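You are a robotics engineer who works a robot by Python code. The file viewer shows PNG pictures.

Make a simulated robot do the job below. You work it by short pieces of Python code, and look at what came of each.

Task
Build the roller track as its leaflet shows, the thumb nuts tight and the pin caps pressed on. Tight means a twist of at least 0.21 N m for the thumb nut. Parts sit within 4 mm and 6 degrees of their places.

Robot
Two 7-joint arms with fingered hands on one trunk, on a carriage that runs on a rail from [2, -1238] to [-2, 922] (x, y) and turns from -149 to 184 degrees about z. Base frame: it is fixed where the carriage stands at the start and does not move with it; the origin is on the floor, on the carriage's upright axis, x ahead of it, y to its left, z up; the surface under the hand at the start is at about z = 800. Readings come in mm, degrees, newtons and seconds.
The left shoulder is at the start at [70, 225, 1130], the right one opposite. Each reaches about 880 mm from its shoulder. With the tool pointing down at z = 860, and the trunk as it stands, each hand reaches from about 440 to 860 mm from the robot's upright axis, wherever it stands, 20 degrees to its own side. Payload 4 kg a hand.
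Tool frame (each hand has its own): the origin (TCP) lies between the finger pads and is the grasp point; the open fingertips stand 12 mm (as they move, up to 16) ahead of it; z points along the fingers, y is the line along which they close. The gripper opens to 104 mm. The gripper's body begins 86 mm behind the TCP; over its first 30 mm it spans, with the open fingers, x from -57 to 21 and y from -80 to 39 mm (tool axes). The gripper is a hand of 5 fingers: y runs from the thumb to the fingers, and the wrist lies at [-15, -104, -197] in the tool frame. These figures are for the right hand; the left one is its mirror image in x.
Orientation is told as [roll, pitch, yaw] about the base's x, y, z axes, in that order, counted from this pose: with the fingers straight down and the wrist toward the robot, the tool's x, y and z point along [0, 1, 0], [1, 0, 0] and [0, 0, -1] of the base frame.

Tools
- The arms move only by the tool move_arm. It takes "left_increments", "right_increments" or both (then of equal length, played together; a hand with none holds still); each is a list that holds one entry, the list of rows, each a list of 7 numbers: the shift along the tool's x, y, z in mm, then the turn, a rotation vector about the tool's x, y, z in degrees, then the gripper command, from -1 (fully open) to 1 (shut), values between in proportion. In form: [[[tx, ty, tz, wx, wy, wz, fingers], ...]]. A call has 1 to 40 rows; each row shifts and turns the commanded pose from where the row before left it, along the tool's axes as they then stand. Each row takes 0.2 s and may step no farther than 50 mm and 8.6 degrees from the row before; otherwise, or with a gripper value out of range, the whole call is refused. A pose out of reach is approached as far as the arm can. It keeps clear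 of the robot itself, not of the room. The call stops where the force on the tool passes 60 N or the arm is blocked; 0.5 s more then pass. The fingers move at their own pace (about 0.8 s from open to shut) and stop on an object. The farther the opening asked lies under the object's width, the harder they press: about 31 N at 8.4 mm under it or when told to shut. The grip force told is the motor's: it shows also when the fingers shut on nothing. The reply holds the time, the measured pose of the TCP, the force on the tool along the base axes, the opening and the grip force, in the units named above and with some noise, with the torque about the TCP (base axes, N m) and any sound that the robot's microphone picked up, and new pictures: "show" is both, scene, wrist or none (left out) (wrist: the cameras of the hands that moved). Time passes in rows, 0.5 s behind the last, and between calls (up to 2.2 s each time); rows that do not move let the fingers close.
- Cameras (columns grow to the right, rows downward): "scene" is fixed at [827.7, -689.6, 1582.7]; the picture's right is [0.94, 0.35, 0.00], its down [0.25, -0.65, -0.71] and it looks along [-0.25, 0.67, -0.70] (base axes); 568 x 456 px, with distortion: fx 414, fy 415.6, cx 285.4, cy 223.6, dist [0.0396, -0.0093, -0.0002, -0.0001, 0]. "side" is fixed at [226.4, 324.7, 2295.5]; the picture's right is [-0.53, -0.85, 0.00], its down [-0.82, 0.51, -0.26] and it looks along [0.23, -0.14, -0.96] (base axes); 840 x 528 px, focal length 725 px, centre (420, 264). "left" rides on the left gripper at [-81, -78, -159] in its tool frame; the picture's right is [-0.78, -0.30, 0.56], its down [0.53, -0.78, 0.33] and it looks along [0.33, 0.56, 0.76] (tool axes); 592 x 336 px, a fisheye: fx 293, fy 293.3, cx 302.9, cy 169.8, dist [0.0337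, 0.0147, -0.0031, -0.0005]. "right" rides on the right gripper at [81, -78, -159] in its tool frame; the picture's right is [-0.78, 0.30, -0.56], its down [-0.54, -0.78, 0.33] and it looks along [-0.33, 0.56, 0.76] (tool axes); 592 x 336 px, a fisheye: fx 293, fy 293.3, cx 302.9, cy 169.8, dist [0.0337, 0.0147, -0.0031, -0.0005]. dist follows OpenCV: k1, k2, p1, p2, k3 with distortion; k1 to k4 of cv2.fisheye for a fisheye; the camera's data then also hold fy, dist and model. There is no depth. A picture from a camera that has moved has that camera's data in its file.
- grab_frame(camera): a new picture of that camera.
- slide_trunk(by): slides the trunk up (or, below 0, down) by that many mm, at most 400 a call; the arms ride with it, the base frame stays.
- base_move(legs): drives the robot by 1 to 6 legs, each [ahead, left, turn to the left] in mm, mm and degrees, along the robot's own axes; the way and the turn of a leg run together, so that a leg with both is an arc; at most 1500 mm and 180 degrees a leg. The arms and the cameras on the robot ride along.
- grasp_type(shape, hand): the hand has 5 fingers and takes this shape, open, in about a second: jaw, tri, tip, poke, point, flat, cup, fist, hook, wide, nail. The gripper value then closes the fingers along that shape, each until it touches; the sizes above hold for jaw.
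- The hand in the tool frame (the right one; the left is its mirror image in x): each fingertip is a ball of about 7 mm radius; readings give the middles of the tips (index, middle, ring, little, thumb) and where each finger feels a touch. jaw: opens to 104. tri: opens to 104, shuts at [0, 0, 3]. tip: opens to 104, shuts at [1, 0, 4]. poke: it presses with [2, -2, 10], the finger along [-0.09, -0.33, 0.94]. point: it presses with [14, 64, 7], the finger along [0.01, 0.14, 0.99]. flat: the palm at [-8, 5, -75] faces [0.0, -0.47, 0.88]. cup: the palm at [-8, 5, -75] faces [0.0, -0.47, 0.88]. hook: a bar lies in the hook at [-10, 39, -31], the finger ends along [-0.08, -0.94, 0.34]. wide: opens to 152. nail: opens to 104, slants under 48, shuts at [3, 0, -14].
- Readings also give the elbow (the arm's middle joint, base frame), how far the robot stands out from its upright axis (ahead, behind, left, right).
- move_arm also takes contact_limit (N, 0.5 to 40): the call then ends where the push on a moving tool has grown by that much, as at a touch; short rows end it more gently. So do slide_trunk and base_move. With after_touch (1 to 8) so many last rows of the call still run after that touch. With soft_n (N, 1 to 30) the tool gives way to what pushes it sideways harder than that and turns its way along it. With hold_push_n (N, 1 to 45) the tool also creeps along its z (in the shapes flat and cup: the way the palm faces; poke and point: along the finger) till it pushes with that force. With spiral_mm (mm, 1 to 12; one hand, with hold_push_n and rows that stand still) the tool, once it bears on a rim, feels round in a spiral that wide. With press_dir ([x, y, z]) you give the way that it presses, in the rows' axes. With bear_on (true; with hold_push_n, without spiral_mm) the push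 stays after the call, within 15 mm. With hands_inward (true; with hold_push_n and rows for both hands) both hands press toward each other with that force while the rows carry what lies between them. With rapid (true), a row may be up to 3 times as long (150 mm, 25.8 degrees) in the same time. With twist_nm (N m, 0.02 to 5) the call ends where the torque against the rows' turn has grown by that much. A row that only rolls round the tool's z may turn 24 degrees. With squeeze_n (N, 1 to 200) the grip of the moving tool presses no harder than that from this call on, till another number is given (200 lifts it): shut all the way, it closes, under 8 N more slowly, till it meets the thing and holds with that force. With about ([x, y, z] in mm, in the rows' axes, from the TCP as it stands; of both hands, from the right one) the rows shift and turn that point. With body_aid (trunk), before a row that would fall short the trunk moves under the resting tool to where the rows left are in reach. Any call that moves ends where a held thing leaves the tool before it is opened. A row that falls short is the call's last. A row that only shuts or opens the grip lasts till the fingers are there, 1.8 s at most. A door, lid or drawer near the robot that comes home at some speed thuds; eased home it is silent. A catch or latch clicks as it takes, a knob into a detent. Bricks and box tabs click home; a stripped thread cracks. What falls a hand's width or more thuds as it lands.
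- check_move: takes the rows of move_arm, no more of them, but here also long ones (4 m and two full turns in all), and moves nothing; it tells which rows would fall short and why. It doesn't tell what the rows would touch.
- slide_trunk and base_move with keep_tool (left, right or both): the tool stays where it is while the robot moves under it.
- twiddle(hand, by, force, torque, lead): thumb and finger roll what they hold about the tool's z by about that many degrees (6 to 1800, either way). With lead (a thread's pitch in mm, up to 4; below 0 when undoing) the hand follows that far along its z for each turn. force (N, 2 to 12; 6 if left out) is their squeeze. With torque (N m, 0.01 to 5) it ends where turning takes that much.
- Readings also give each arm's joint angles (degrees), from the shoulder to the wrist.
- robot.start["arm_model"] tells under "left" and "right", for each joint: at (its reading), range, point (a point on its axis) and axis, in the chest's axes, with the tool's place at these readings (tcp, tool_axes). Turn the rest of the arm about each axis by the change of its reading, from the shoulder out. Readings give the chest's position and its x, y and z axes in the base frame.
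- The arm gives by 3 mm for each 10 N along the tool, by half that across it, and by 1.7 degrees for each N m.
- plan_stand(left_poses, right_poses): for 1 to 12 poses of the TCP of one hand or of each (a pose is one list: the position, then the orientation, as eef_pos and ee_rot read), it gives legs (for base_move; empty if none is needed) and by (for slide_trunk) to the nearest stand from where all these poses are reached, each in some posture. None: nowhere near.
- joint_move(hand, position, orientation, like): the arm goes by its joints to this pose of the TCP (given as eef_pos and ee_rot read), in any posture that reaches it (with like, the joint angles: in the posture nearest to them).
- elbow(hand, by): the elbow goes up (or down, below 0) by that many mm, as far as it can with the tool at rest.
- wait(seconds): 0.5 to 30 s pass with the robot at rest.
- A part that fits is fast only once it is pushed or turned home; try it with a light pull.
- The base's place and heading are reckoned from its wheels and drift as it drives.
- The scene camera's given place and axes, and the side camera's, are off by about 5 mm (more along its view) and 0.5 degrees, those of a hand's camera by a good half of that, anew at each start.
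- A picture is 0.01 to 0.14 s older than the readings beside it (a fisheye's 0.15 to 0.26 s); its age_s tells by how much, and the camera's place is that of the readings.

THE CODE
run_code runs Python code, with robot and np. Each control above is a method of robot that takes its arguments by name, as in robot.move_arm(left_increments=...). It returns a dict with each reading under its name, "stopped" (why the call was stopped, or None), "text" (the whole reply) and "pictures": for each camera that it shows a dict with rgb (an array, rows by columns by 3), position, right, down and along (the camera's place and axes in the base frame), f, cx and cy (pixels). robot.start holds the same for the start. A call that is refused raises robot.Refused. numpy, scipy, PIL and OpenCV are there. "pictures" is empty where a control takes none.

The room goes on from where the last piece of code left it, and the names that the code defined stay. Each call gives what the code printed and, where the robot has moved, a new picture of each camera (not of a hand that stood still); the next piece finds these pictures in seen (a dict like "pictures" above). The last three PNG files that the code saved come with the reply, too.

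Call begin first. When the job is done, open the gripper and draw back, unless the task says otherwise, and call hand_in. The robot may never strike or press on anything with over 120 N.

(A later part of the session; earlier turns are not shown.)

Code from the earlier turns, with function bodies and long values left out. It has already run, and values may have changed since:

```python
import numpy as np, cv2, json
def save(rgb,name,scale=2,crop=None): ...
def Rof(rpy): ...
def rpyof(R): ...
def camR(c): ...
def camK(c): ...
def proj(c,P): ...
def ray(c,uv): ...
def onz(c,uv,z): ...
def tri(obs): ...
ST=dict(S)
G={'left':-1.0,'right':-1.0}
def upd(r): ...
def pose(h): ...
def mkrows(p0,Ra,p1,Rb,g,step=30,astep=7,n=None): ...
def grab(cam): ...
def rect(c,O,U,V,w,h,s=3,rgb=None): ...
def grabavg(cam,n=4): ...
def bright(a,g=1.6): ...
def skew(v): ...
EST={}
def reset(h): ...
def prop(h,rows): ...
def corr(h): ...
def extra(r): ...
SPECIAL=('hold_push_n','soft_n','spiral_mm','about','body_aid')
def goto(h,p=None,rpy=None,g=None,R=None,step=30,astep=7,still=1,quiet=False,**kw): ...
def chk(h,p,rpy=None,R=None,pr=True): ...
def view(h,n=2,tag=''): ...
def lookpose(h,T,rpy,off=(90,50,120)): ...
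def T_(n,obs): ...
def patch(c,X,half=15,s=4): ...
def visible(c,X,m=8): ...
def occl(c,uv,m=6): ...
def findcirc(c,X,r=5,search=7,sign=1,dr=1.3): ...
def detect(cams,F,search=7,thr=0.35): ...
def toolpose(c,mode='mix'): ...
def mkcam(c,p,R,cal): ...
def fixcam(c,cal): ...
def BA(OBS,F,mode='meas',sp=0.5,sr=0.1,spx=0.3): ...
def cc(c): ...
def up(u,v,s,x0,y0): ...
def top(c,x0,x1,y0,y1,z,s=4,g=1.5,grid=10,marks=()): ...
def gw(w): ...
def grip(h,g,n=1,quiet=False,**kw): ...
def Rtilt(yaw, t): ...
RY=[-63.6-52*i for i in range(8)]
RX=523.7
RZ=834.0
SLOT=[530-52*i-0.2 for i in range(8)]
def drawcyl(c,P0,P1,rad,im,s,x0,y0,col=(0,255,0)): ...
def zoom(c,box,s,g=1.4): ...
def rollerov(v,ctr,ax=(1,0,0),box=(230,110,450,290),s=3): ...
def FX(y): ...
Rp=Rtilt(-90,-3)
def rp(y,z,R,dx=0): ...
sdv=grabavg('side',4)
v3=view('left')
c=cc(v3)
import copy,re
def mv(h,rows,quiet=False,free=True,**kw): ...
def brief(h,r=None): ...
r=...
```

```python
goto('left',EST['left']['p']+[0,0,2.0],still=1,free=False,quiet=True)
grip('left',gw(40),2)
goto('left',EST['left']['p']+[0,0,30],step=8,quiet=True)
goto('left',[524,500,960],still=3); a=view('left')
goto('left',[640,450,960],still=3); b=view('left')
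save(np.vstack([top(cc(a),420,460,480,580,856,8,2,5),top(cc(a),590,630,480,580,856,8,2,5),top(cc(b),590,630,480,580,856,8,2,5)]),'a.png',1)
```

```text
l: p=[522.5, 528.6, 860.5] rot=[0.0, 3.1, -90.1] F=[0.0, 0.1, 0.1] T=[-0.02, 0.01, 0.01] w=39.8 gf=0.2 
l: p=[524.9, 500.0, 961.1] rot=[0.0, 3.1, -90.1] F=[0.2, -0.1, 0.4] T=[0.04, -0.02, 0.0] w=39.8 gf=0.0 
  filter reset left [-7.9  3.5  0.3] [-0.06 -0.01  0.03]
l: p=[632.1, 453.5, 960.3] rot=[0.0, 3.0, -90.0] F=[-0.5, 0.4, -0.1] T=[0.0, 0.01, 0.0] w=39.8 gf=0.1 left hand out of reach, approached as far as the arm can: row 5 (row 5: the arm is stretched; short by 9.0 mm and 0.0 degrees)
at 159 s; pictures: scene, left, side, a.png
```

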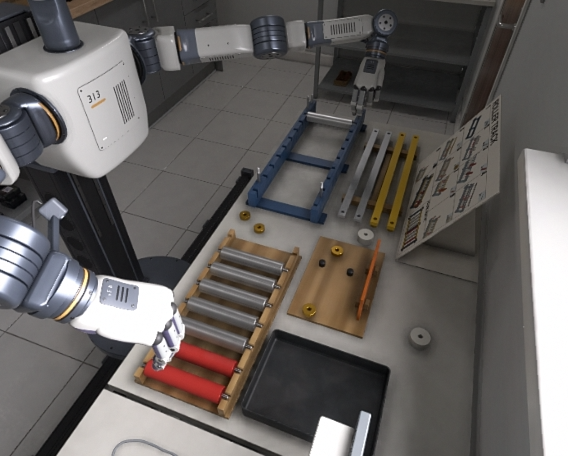

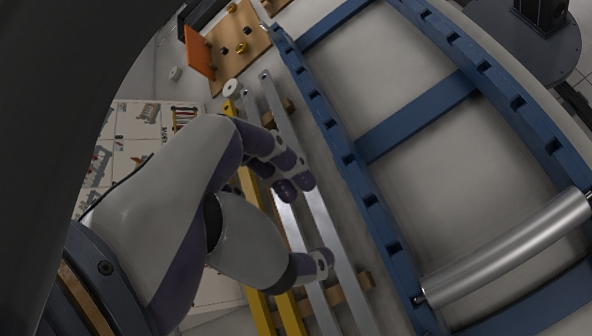

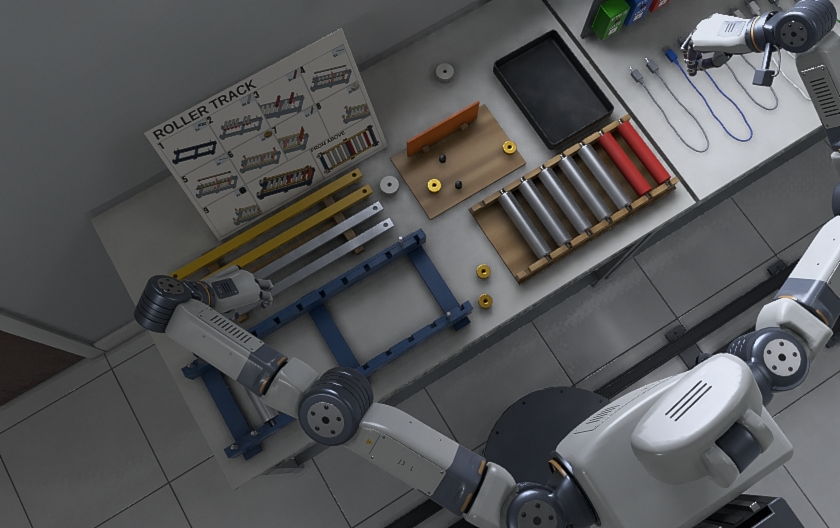

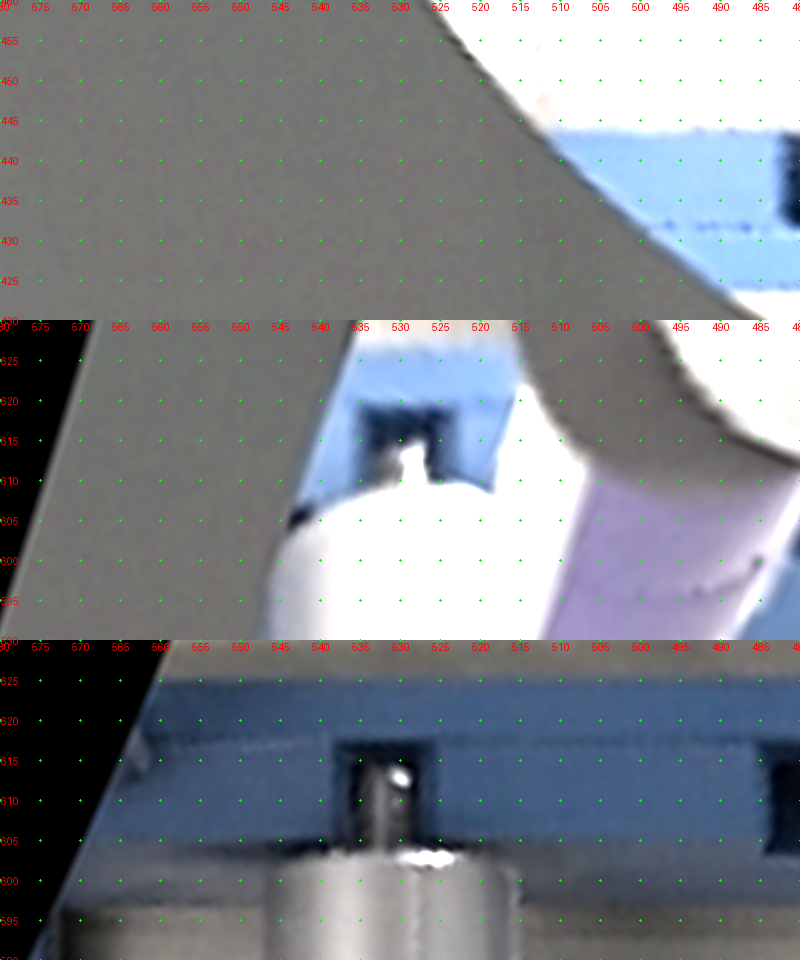

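```python
def pickroller(h,i,yaw,tilt,x=RX):
    Rg=Rtilt(yaw,tilt); pg=np.array([x,RY[i],RZ])-Rg@[0,0,2.0]
    goto(h,pg+[0,0,115],R=Rg,g=gw(39),still=2,quiet=True)
    goto(h,pg+[0,0,60],still=1,quiet=True); goto(h,pg+[0,0,28],still=1,quiet=True)
    r=goto(h,pg,step=5,still=2,contact_limit=5)
    if r['stopped']: return False
    r=grip(h,1,3,squeeze_n=15)
    goto(h,pg+[0,0,15],step=4,still=1,quiet=True)
    r=goto(h,pg+[0,0,112],step=20,still=3)
    return r[h+'_width']>22 and r[h+'_mean force'][2]<-1
HOV={}
def hoverroller(h,j,yaw,tilt,dx=-0.6,dy=0):
    Rp=Rtilt(yaw,tilt); p=np.array([FX(SLOT[j])+dx,SLOT[j]+dy,856])-Rp@[0,-0.5,3.5]; HOV[h]=(p,Rp,j)
    goto(h,p+[0,0,88],R=Rp,step=30,still=1,quiet=True); goto(h,p+[0,0,40],step=20,still=1,quiet=True)
    goto(h,p+[0,0,9],step=10,still=3)
    v=view(h); y=round(SLOT[j]); return np.hstack([top(cc(v),420,460,y-30,y+30,860,8,1.6,5),top(cc(v),420,460,y-30,y+30,865,8,1.6,5)])
def setroller(h,dx=0,dy=0,w=39):
    p,Rp,j=HOV[h]; p=p+[dx,dy,0]
    goto(h,p+[0,0,8],still=1,quiet=True)
    r=goto(h,p+[0,0,-4],step=1.2,still=0,contact_limit=5)
    dz=r[h+'_eef_pos'][2]-p[2]; print('dz',dz)
    if dz>2.5: return False
    grip(h,gw(w),2)
    goto(h,EST[h]['p']+[0,0,25],step=6,quiet=True); goto(h,EST[h]['p']+[0,0,65],step=25,quiet=True)
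    return True
goto('left',[540,300,960],still=2); goto('left',[540,200,960],still=2)
if pickroller('left',1,-90,12): save(hoverroller('left',1,-90,-5,dy=-0.5),'a.png',1)
```

```text
l: p=[539.0, 299.1, 958.5] rot=[0.1, 3.0, -89.8] F=[-0.1, -0.0, 0.1] T=[0.0, 0.0, 0.03] w=39.8 gf=0.1 
l: p=[537.9, 200.4, 959.9] rot=[0.1, 3.0, -89.9] F=[0.1, -0.2, -0.2] T=[-0.05, 0.0, 0.0] w=39.8 gf=0.0 
l: p=[524.5, -115.1, 835.9] rot=[0.1, -11.9, -90.2] F=[0.3, 0.2, 0.0] T=[0.01, -0.01, 0.02] w=38.1 gf=0.0 
l: p=[524.1, -114.9, 836.1] rot=[0.1, -11.9, -90.2] F=[0.1, -0.6, -0.0] T=[0.0, -0.02, 0.02] w=26.2 gf=14.3 left_touch: [[-6.9, 14.9, 4.4], [9.5, 14.7, 3.8], -, -, [0.0, -17.3, 4.0]]
l: p=[523.8, -115.3, 949.2] rot=[0.1, -11.9, -90.2] F=[0.0, 0.2, -2.0] T=[-0.01, -0.01, 0.0] w=24.8 gf=15.0 left_touch: [[-8.7, 14.3, 4.7], [9.1, 14.2, 3.9], -, -, [0.6, -17.1, 3.4]]
l: p=[524.3, 475.2, 867.6] rot=[-0.2, 5.1, -90.1] F=[-0.3, -0.2, -2.0] T=[-0.03, 0.03, 0.01] w=25.3 gf=14.3 left_touch: [[-8.8, 15.2, 4.7], [9.0, 15.0, 4.4], -, -, [-0.6, -17.3, 2.6]]
at 181 s; pictures: scene, left, side, a.png
```

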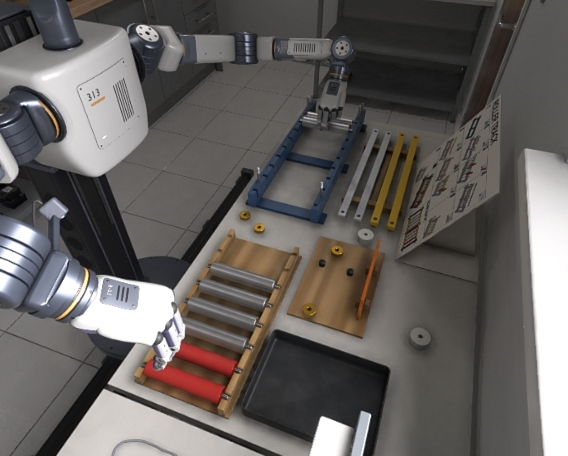

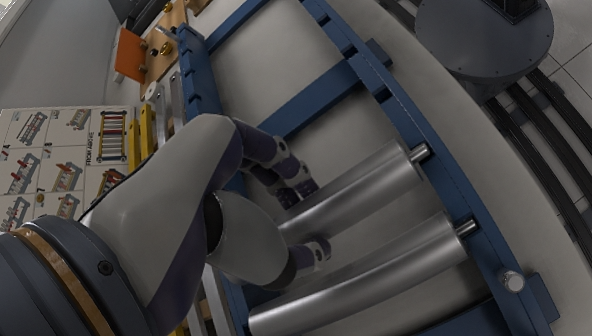

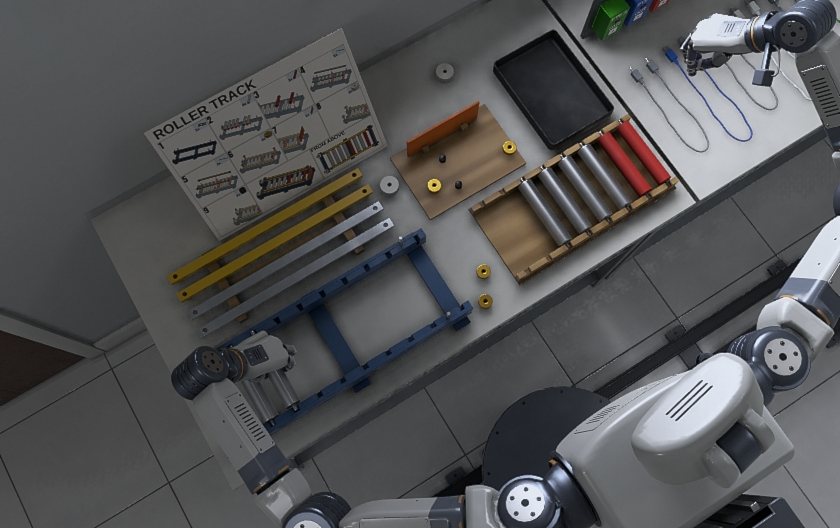

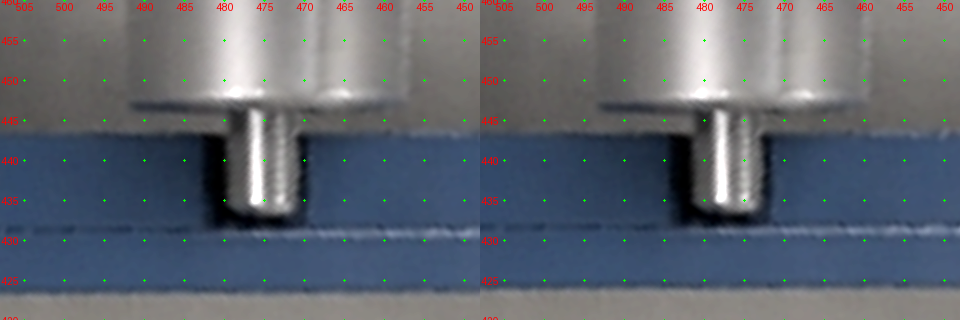

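```python
if setroller('left',dx=-0.4):
    if pickroller('left',2,-90,12): save(hoverroller('left',2,-90,-5,dx=-0.9,dy=-0.5),'a.png',1)
```

```text
l: p=[524.4, 476.4, 858.5] rot=[-0.2, 5.1, -90.2] F=[-0.5, -0.1, 0.4] T=[0.0, 0.03, -0.01] w=25.3 gf=14.8 STOP=stopped in row 11 (left hand): touch;'s line, as far along as the tool got left_touch: [[-7.9, 15.5, 5.0], [8.8, 12.9, 3.7], -, -, [0.2, -17.0, 4.0]]
dz -0.9431035719472902
l: p=[524.4, 476.5, 858.3] rot=[-0.2, 5.1, -90.1] F=[0.1, -0.2, 0.3] T=[0.06, -0.01, 0.0] w=38.4 gf=0.1 
l: p=[523.4, -167.6, 836.0] rot=[-0.1, -11.9, -89.9] F=[0.1, -0.2, -0.3] T=[-0.04, -0.01, 0.01] w=38.4 gf=0.0 
l: p=[523.3, -167.9, 836.0] rot=[0.1, -12.0, -89.8] F=[-0.0, -0.1, 0.8] T=[0.0, 0.02, 0.02] w=26.2 gf=15.1 left_touch: [[-8.9, 15.0, 4.8], [7.2, 15.4, 4.4], -, -, [0.4, -16.2, 4.0]]
l: p=[523.6, -166.2, 946.1] rot=[0.0, -11.9, -89.7] F=[-0.2, 0.1, -1.6] T=[0.01, 0.01, 0.03] w=25.8 gf=15.1 left_touch: [[-9.0, 15.5, 4.5], [8.7, 15.1, 4.2], -, -, [0.2, -17.1, 3.7]]
l: p=[524.2, 422.8, 868.9] rot=[-0.3, 5.0, -90.0] F=[-0.1, -0.2, -2.1] T=[0.02, 0.02, 0.0] w=26.1 gf=15.0 left_touch: [[-8.5, 15.2, 5.2], [9.2, 15.0, 4.6], -, -, [-1.2, -16.7, 3.0]]
at 208 s; pictures: scene, left, side, a.png
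```

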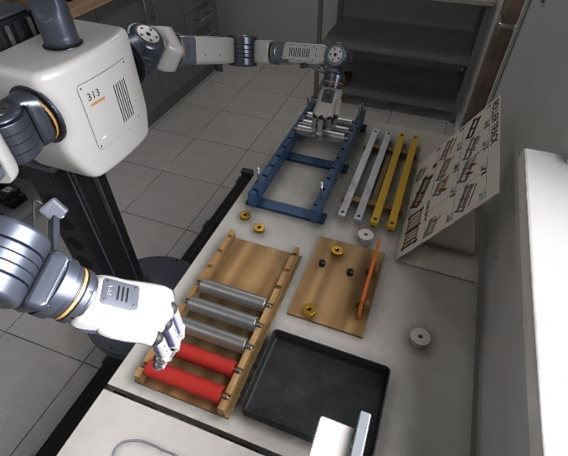

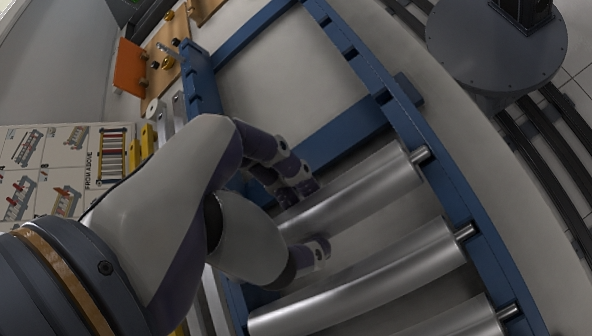

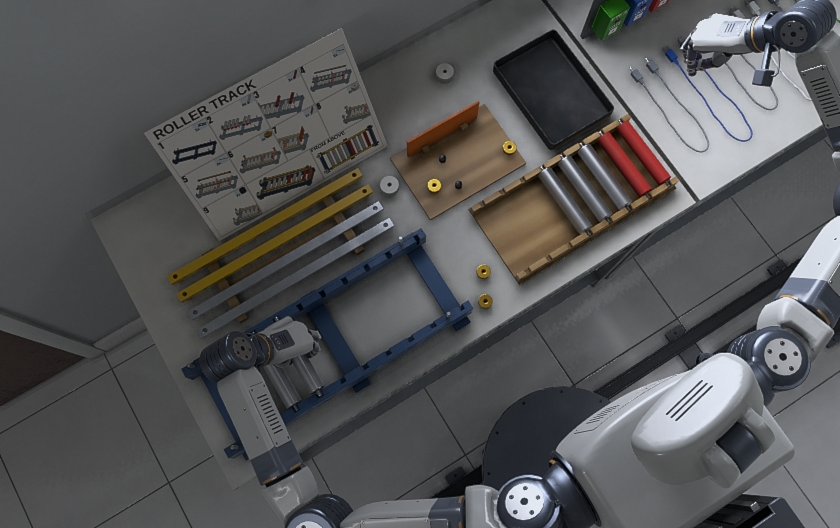

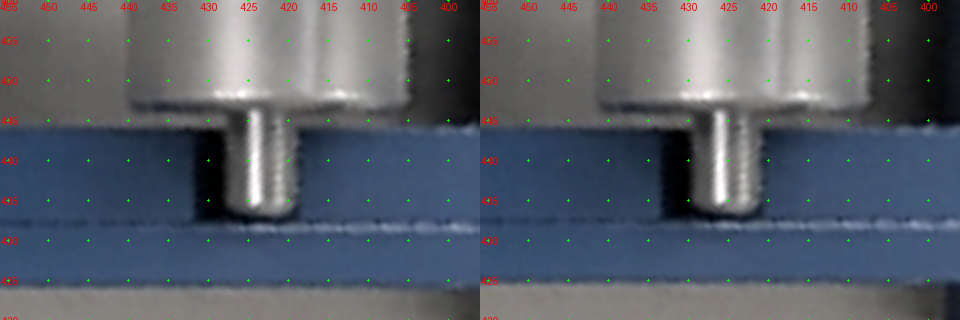

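```python
if setroller('left',dx=0.2,dy=0.6):
    if pickroller('left',3,-90,13): save(hoverroller('left',3,-90,-5,dx=-0.7,dy=0),'a.png',1)
```

```text
l: p=[523.7, 425.1, 858.8] rot=[-0.2, 5.0, -90.0] F=[0.0, 0.7, 0.9] T=[0.04, 0.02, 0.01] w=26.1 gf=15.6 STOP=stopped in row 10 (left hand): touch;'s line, as far along as the tool got left_touch: [[-9.2, 14.8, 5.3], [8.6, 15.0, 4.0], -, -, [-1.1, -17.0, 2.4]]
dz -0.6431035719473357
l: p=[523.6, 425.0, 858.5] rot=[-0.2, 5.0, -90.0] F=[0.1, 0.1, 0.2] T=[-0.01, 0.02, 0.01] w=38.9 gf=0.1 
l: p=[523.8, -218.4, 834.6] rot=[-0.1, -13.0, -90.2] F=[-0.1, -0.6, -0.1] T=[-0.02, 0.04, 0.0] w=38.9 gf=0.0 
l: p=[523.7, -218.9, 835.0] rot=[-0.1, -13.0, -90.2] F=[0.0, -0.6, 0.3] T=[0.0, -0.01, 0.02] w=25.9 gf=14.8 left_touch: [[-9.2, 14.4, 5.2], [8.6, 13.9, 3.8], -, -, [0.2, -17.3, 3.6]]
l: p=[526.0, -219.3, 948.8] rot=[-0.1, -13.0, -90.2] F=[-0.0, 0.4, -1.8] T=[0.01, -0.02, 0.03] w=25.6 gf=14.9 left_touch: [[-9.3, 14.2, 5.3], [9.2, 14.2, 4.7], -, -, [-0.3, -17.7, 4.0]]
l: p=[524.2, 373.8, 867.6] rot=[-0.1, 4.9, -90.1] F=[0.0, 0.5, -2.3] T=[0.01, -0.02, -0.01] w=25.7 gf=15.0 left_touch: [[-9.0, 13.8, 5.2], [9.3, 14.3, 4.6], -, -, [-0.1, -16.4, 4.1]]
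at 236 s; pictures: scene, left, side, a.png
```

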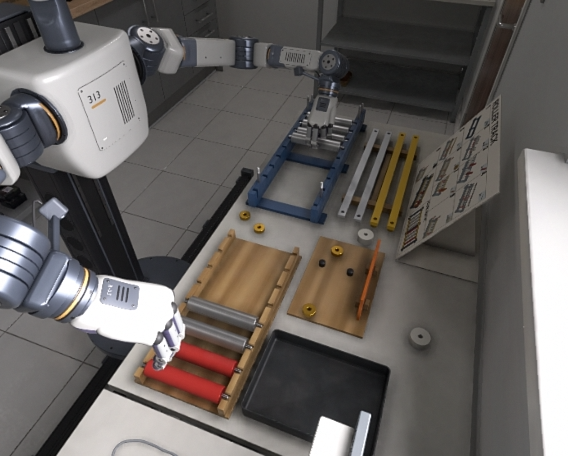

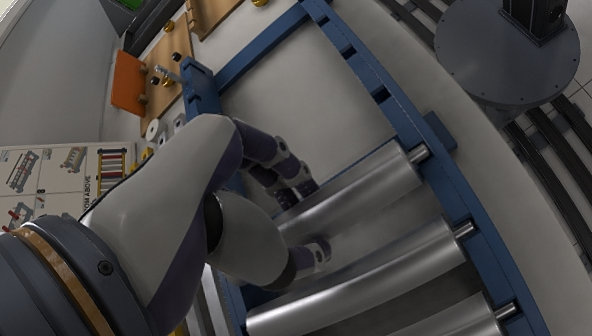

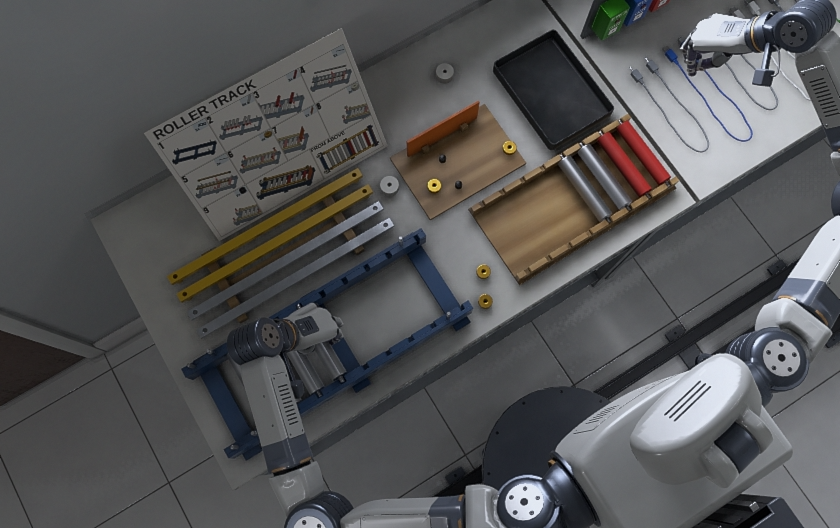

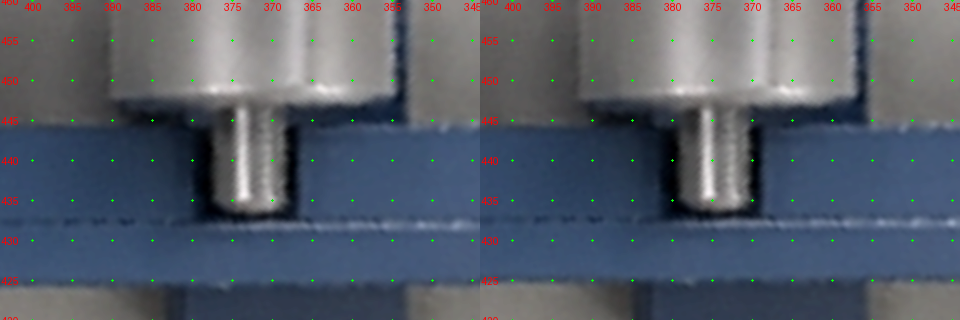

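```python
if setroller('left',dx=-0.1,dy=-0.4):
    goto('right',[520,-600,1100],[0,0,10],quiet=True)
    if pickroller('left',4,-90,14): save(hoverroller('left',5,-90,0,dx=-0.7,dy=0),'a.png',1)
```

```text
l: p=[522.2, 373.3, 858.1] rot=[-0.1, 4.9, -90.1] F=[-0.1, 0.8, 0.1] T=[0.02, 0.01, -0.02] w=25.5 gf=15.1 STOP=stopped in row 10 (left hand): touch;'s line, as far along as the tool got left_touch: [[-8.8, 14.7, 4.7], [8.6, 14.2, 3.9], -, -, [-1.1, -17.1, 3.0]]
dz -1.3431035719472675
l: p=[522.1, 373.1, 858.1] rot=[0.0, 4.9, -90.1] F=[0.2, -0.1, 0.1] T=[0.0, 0.01, -0.01] w=39.0 gf=0.1 
l: p=[523.2, -272.5, 835.8] rot=[-0.1, -14.1, -90.2] F=[0.4, 0.3, -0.2] T=[-0.03, 0.01, 0.0] w=39.0 gf=0.2 
l: p=[523.2, -272.2, 835.7] rot=[-0.2, -14.1, -90.1] F=[-0.1, 0.1, 0.0] T=[0.01, -0.01, -0.01] w=27.5 gf=15.3 left_touch: [[-8.4, 13.8, 3.5], [8.7, 13.7, 3.7], -, -, [-0.4, -17.6, 2.5]]
l: p=[523.9, -273.2, 948.2] rot=[-0.2, -14.1, -90.1] F=[-0.1, 0.0, -1.9] T=[0.01, -0.01, -0.03] w=25.1 gf=15.4 left_touch: [[-8.4, 13.9, 4.4], [9.0, 14.7, 3.8], -, -, [-0.5, -18.5, 4.2]]
l: p=[523.4, 269.8, 868.1] rot=[0.1, 0.0, -90.0] F=[-0.1, -0.4, -1.6] T=[0.0, 0.02, -0.01] w=24.3 gf=14.3 left_touch: [[-8.6, 14.7, 3.5], [9.2, 14.3, 5.4], -, -, [0.0, -16.8, 4.1]]
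at 265 s; pictures: scene, right, left, side, a.png
```

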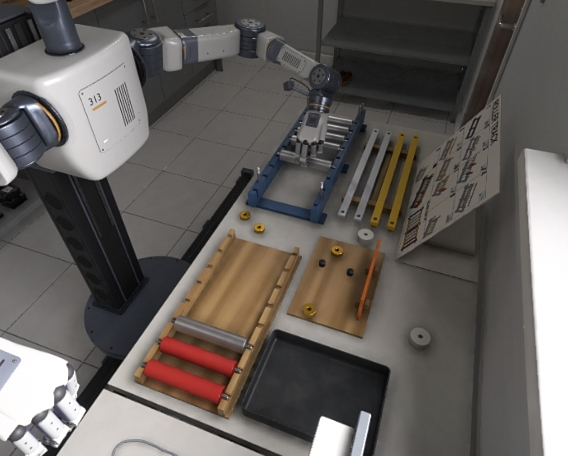

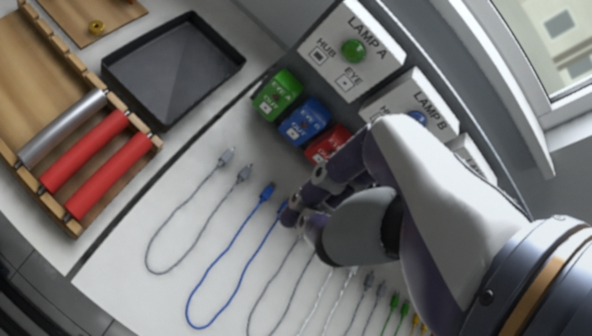

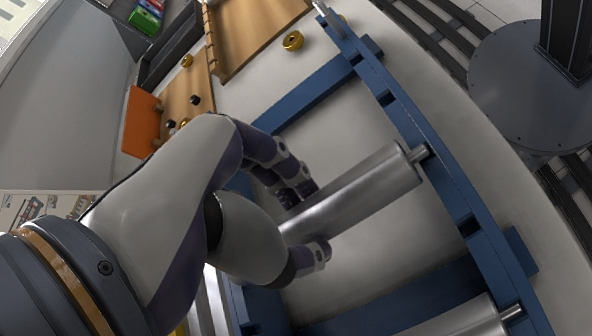

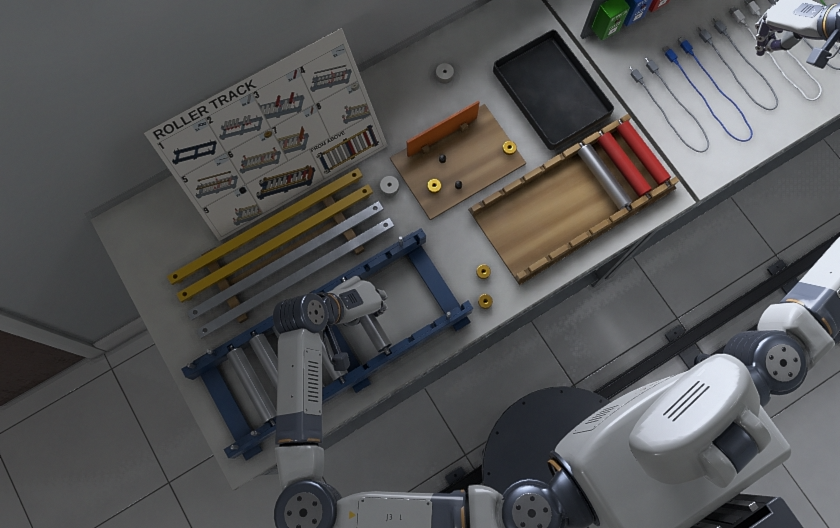

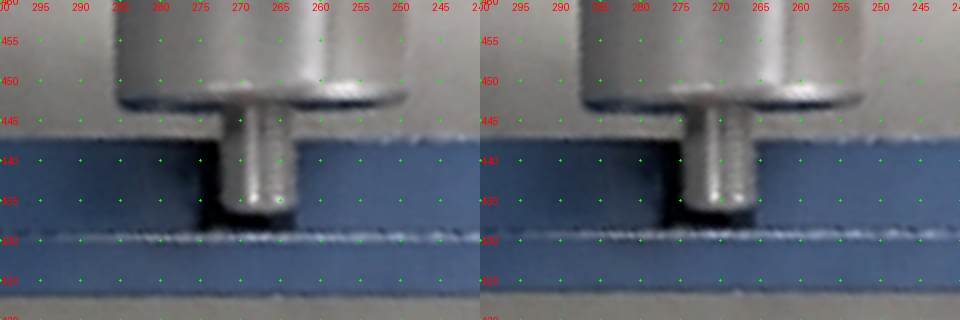

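```python
if setroller('left',dx=-1.2,dy=-0.3):
    if chk('left',[524,-320,836],R=Rtilt(-90,15)) and pickroller('left',5,-90,15): save(hoverroller('left',6,-90,-5,dx=-0.9,dy=0),'a.png',1)
```

```text
l: p=[523.8, 269.2, 857.9] rot=[0.2, 0.0, -89.9] F=[-0.5, 0.2, 1.4] T=[0.02, -0.03, 0.04] w=24.4 gf=14.8 STOP=stopped in row 10 (left hand): touch;'s line, as far along as the tool got left_touch: [[-7.9, 13.8, 3.5], [9.0, 14.3, 4.9], -, -, [0.1, -17.1, 4.3]]
dz -1.6000000000000227
l: p=[523.8, 269.2, 857.6] rot=[0.1, 0.0, -90.0] F=[0.0, -0.2, 0.2] T=[0.02, 0.0, 0.0] w=39.3 gf=0.0 
l: p=[523.3, -322.6, 834.7] rot=[-0.3, -14.7, -90.1] F=[0.2, 0.2, 0.1] T=[0.0, -0.02, -0.01] w=39.3 gf=0.0 
l: p=[523.5, -322.4, 834.9] rot=[-0.3, -14.7, -90.1] F=[0.1, -0.4, 0.2] T=[-0.01, -0.02, 0.01] w=26.9 gf=15.1 left_touch: [[-9.2, 14.8, 4.4], [7.8, 15.2, 3.5], -, -, [-0.4, -17.0, 4.3]]
l: p=[523.2, -322.4, 948.2] rot=[-0.3, -14.7, -90.1] F=[0.2, -0.1, -1.5] T=[0.0, 0.02, -0.01] w=26.4 gf=15.0 left_touch: [[-8.4, 14.6, 3.5], [8.2, 14.9, 4.3], -, -, [-0.3, -16.2, 3.4]]
l: p=[523.7, 216.7, 868.8] rot=[-0.1, 5.2, -89.8] F=[0.2, 0.3, -2.0] T=[-0.02, -0.01, 0.01] w=26.9 gf=14.5 left_touch: [[-8.2, 15.1, 3.5], [8.2, 15.2, 3.8], -, -, [-0.6, -16.1, 4.0]]
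at 292 s; pictures: scene, left, side, a.png
```

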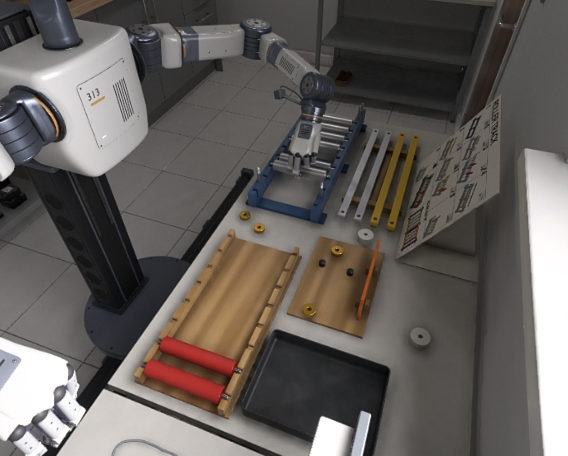

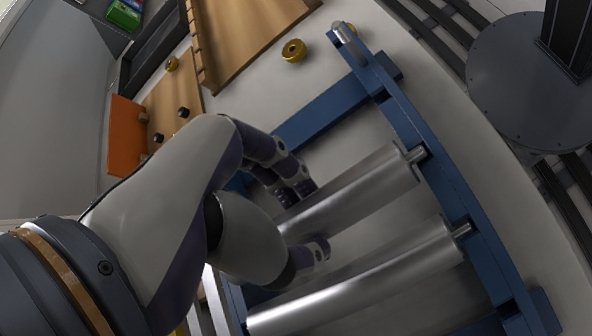

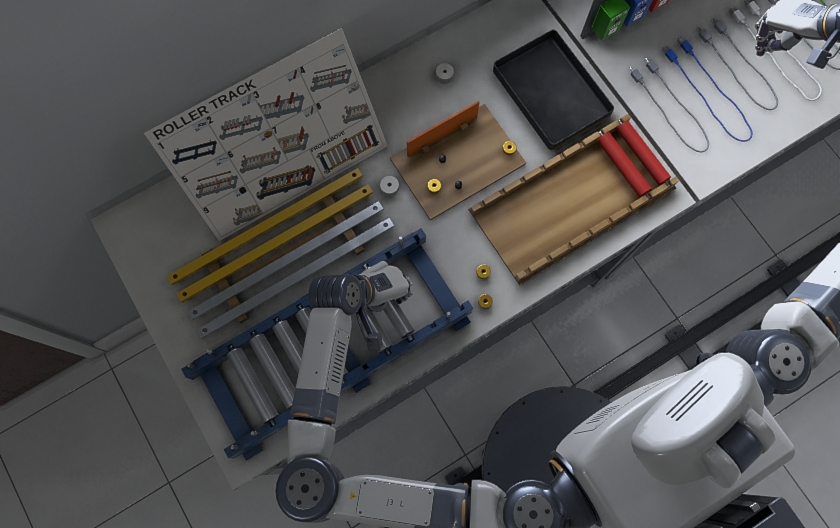

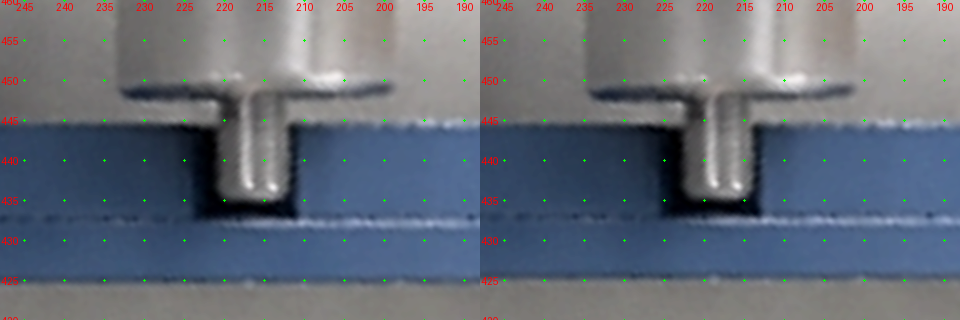

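```python
if setroller('left',dx=-1.0,dy=-0.3):
    goto('left',[500,620,1050],[0,0,0],still=2)
    upd(robot.grasp_type(shape='tri',hand='right')); G['right']=-1
    goto('right',[524,-440,1020],[0,0,60],g=gw(39),still=2)
    print(chk('right',[524,-376,950],R=Rtilt(90,-5)))
    goto('right',[524,-376,950],R=Rtilt(90,-5),still=3); a=view('right')
    print(chk('right',[524,322,945],R=Rtilt(90,5)),chk('right',[524,322,858],R=Rtilt(90,5)))
    save(top(cc(a),420,630,-460,-340,834,6,1.2,10),'a.png',1)
```

```text
l: p=[523.9, 217.0, 857.4] rot=[-0.1, 5.2, -89.8] F=[0.1, 0.4, 0.2] T=[0.01, 0.05, 0.0] w=26.9 gf=15.3 STOP=stopped in row 11 (left hand): touch;'s line, as far along as the tool got left_touch: [[-8.7, 15.2, 4.0], [8.0, 15.0, 3.7], -, -, [0.1, -16.9, 3.8]]
dz -2.043103571947313
l: p=[523.9, 217.0, 857.3] rot=[-0.1, 5.2, -89.8] F=[0.0, 0.0, -0.1] T=[-0.04, -0.03, -0.01] w=39.3 gf=0.1 
l: p=[501.2, 619.8, 1048.5] rot=[-0.1, -0.1, 0.1] F=[-0.3, 0.5, 0.0] T=[0.01, 0.03, 0.01] w=39.3 gf=0.1 
r: p=[523.9, -439.7, 1018.9] rot=[-0.3, 0.0, 60.3] F=[-0.1, 0.6, -0.2] T=[-0.02, -0.01, -0.01] w=38.8 gf=0.1 
True
r: p=[523.7, -376.4, 949.5] rot=[-0.5, 5.1, 90.3] F=[-0.5, -0.1, -0.1] T=[0.01, -0.01, -0.02] w=39.0 gf=0.1 
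[524, 322, 945] None ["right hand would fall short: row 16 (row 16: the arm would meet the robot's body; short by 4.0 mm and 0.0 degrees; no clear posture reaches the last pose from here; it does with the tool turned by [15.0, 0.0, 0.0] degrees about the base axes; with body_aid the robot looks for a place from which the rows are in reach)", 'right fingertips at the last pose, as now bent (base frame): [[513.0, 348.0, 944.0], [531.0, 348.0, 944.0], [547.0, 310.0, 999.0], [558.0, 309.0, 1006.0], [522.0, 295.0, 940.0]]']
[524, 322, 858] None ["right hand would fall short: row 16 (row 16: the arm would meet the robot's body; short by 11.0 mm and 0.0 degrees; no clear posture reaches the last pose from here; it does with the tool turned by [11.0, -11.0, -1.0] degrees about the base axes; with body_aid the robot looks for a place from which the rows are in reach)", 'right fingertips at the last pose, as now bent (base frame): [[513.0, 348.0, 857.0], [531.0, 348.0, 857.0], [547.0, 310.0, 912.0], [558.0, 309.0, 919.0], [522.0, 295.0, 853.0]]']
False False
at 308 s; pictures: scene, right, left, side, a.png
```

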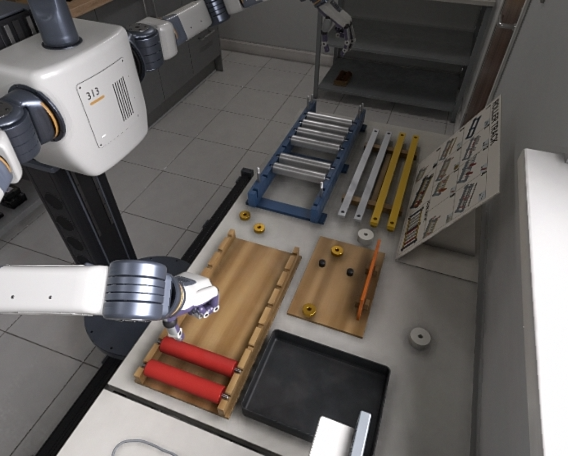

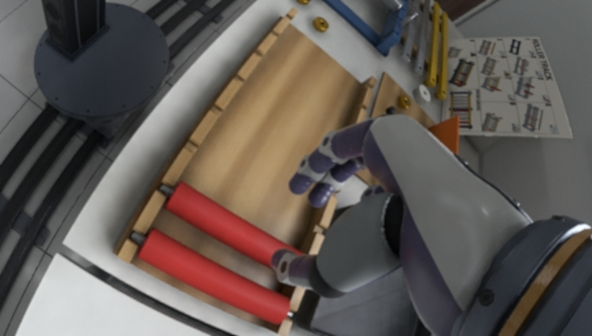

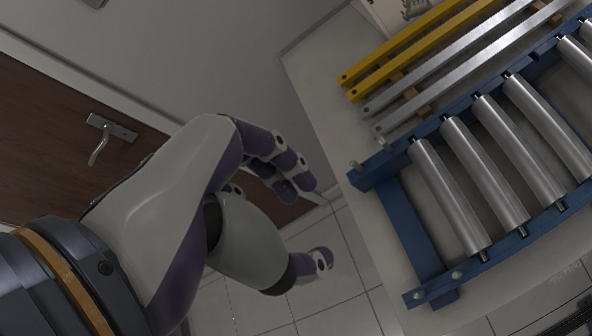

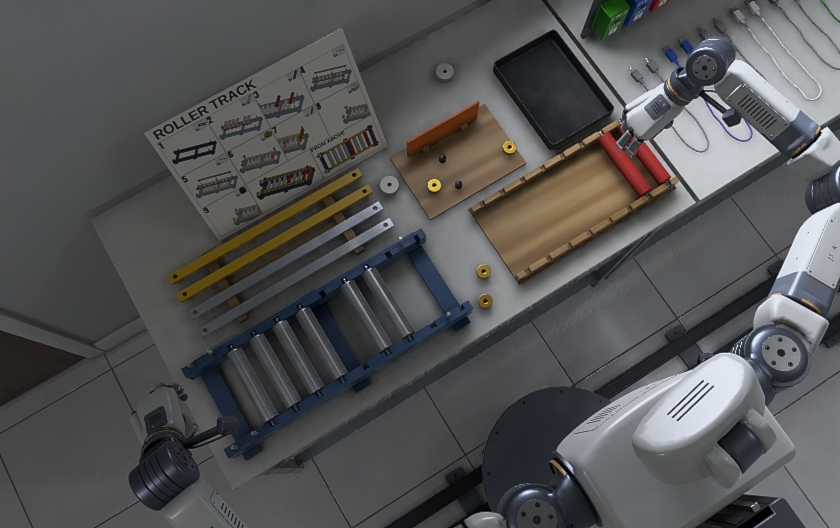

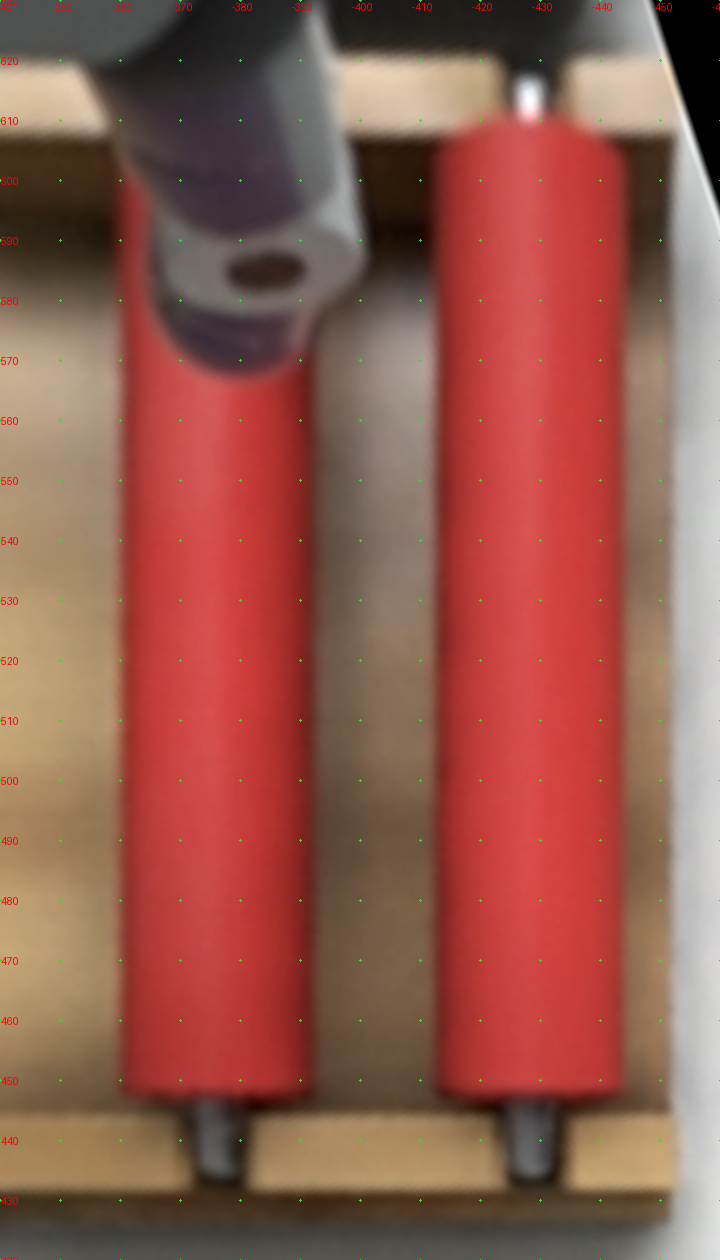

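```python
RY[6]=-376.0; RY[7]=-428.3
if pickroller('right',6,90,-4,x=524.8):
    Rp=Rtilt(90,0); p=np.array([524.0,RY[1],RZ])-Rp@[0,-0.5,3.5]; HOV['right']=(p,Rp,None)
    goto('right',p+[0,0,90],R=Rp,quiet=True); goto('right',p+[0,0,40],quiet=True); goto('right',p+[0,0,13],still=3)
    v=view('right'); save(np.hstack([top(cc(v),420,460,-146,-86,838,8,1.2,5),top(cc(v),420,460,-146,-86,847,8,1.2,5)]),'a.png',1)
```

```text
r: p=[525.3, -376.6, 836.7] rot=[-0.1, 4.2, 90.4] F=[0.2, 0.9, 0.2] T=[-0.01, 0.02, -0.02] w=39.0 gf=0.1 right_touch: [-, -, -, -, [4.5, -36.4, 5.0]]
r: p=[525.3, -376.6, 836.7] rot=[0.0, 4.1, 90.2] F=[0.2, 0.8, 0.2] T=[-0.03, 0.01, 0.0] w=27.7 gf=14.8 right_touch: [[9.1, 15.8, 4.8], [-8.1, 16.7, 3.1], -, -, [0.2, -15.5, 4.4]]
r: p=[524.1, -375.3, 946.5] rot=[0.0, 4.1, 90.3] F=[0.0, -0.3, -1.7] T=[0.01, -0.02, -0.03] w=27.5 gf=15.1 right_touch: [[9.9, 16.2, 3.9], [-7.8, 16.0, 4.4], -, -, [0.1, -16.0, 4.4]]
r: p=[524.2, -115.8, 850.4] rot=[0.2, 0.0, 90.0] F=[0.2, 0.2, -2.2] T=[0.0, -0.01, -0.03] w=27.5 gf=15.2 right_touch: [[8.8, 16.0, 4.5], [-9.9, 16.2, 3.8], -, -, [0.8, -14.9, 3.0]]
at 322 s; pictures: scene, right, side, a.png
```

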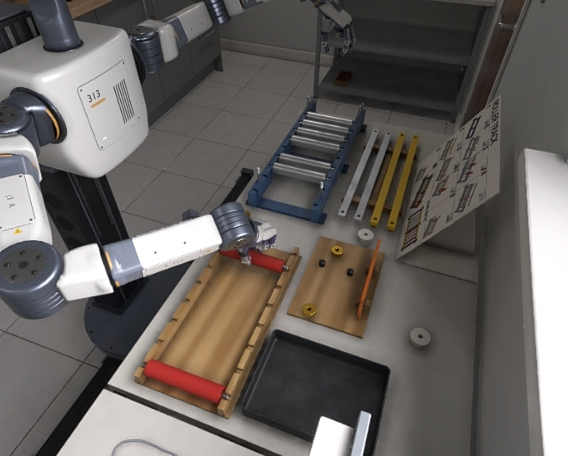

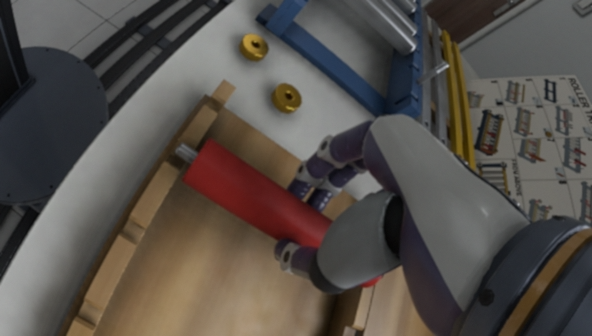

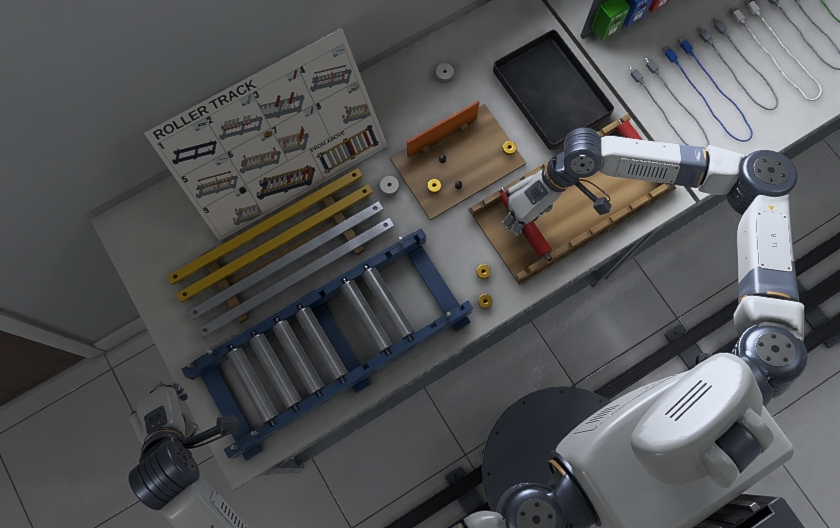

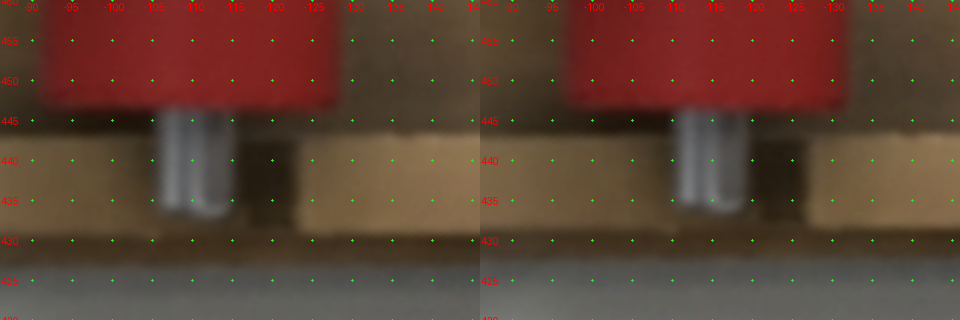

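```python
if setroller('right',dx=-0.3,dy=-0.7,w=42):
    goto('right',[524,-428,980],R=Rtilt(90,0),still=2)
    goto('left',[524,300,1000],[0,0,-60],quiet=True)
    if pickroller('left',1,-90,4): save(hoverroller('left',4,-90,4,dx=-0.9,dy=0),'a.png',1)
```

```text
r: p=[523.8, -115.4, 836.6] rot=[0.1, 0.0, 90.1] F=[0.3, -0.2, -0.9] T=[0.0, -0.02, 0.03] w=27.6 gf=15.0 STOP=stopped in row 10 (right hand): touch;'s line, as far along as the tool got right_touch: [[9.6, 15.9, 3.7], [-8.5, 16.1, 4.2], -, -, [0.2, -15.1, 3.3]]
dz -0.8999999999999773
r: p=[523.8, -115.4, 836.6] rot=[0.1, 0.0, 90.0] F=[-0.0, -0.1, 0.3] T=[-0.02, 0.06, 0.03] w=42.8 gf=0.1 
r: p=[522.6, -428.6, 979.3] rot=[0.1, -0.1, 90.0] F=[-0.5, -0.9, 0.1] T=[0.0, 0.03, -0.02] w=43.1 gf=0.1 
l: p=[523.7, -116.1, 835.9] rot=[0.3, -4.0, -90.2] F=[0.7, -0.1, 0.1] T=[0.02, 0.01, 0.01] w=39.3 gf=0.1 
l: p=[523.4, -116.3, 835.8] rot=[0.2, -3.9, -90.2] F=[-0.2, -0.6, 0.2] T=[-0.02, 0.0, 0.0] w=26.3 gf=14.8 left_touch: [[-9.1, 15.3, 4.4], [8.9, 15.4, 4.5], -, -, [0.0, -16.9, 3.4]]
l: p=[523.6, -115.6, 948.0] rot=[0.2, -4.1, -90.1] F=[-0.4, -0.4, -1.8] T=[-0.02, -0.02, -0.03] w=25.8 gf=15.1 left_touch: [[-8.6, 14.6, 3.6], [8.6, 15.2, 4.5], -, -, [-0.4, -16.7, 2.5]]
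l: p=[523.5, 322.1, 868.4] rot=[-0.2, -4.0, -90.0] F=[-0.1, -0.3, -2.0] T=[-0.03, -0.03, 0.0] w=25.2 gf=15.4 left_touch: [[-8.2, 14.2, 4.2], [8.8, 14.9, 4.8], -, -, [1.2, -16.9, 2.6]]
at 353 s; pictures: scene, right, left, side, a.png
```

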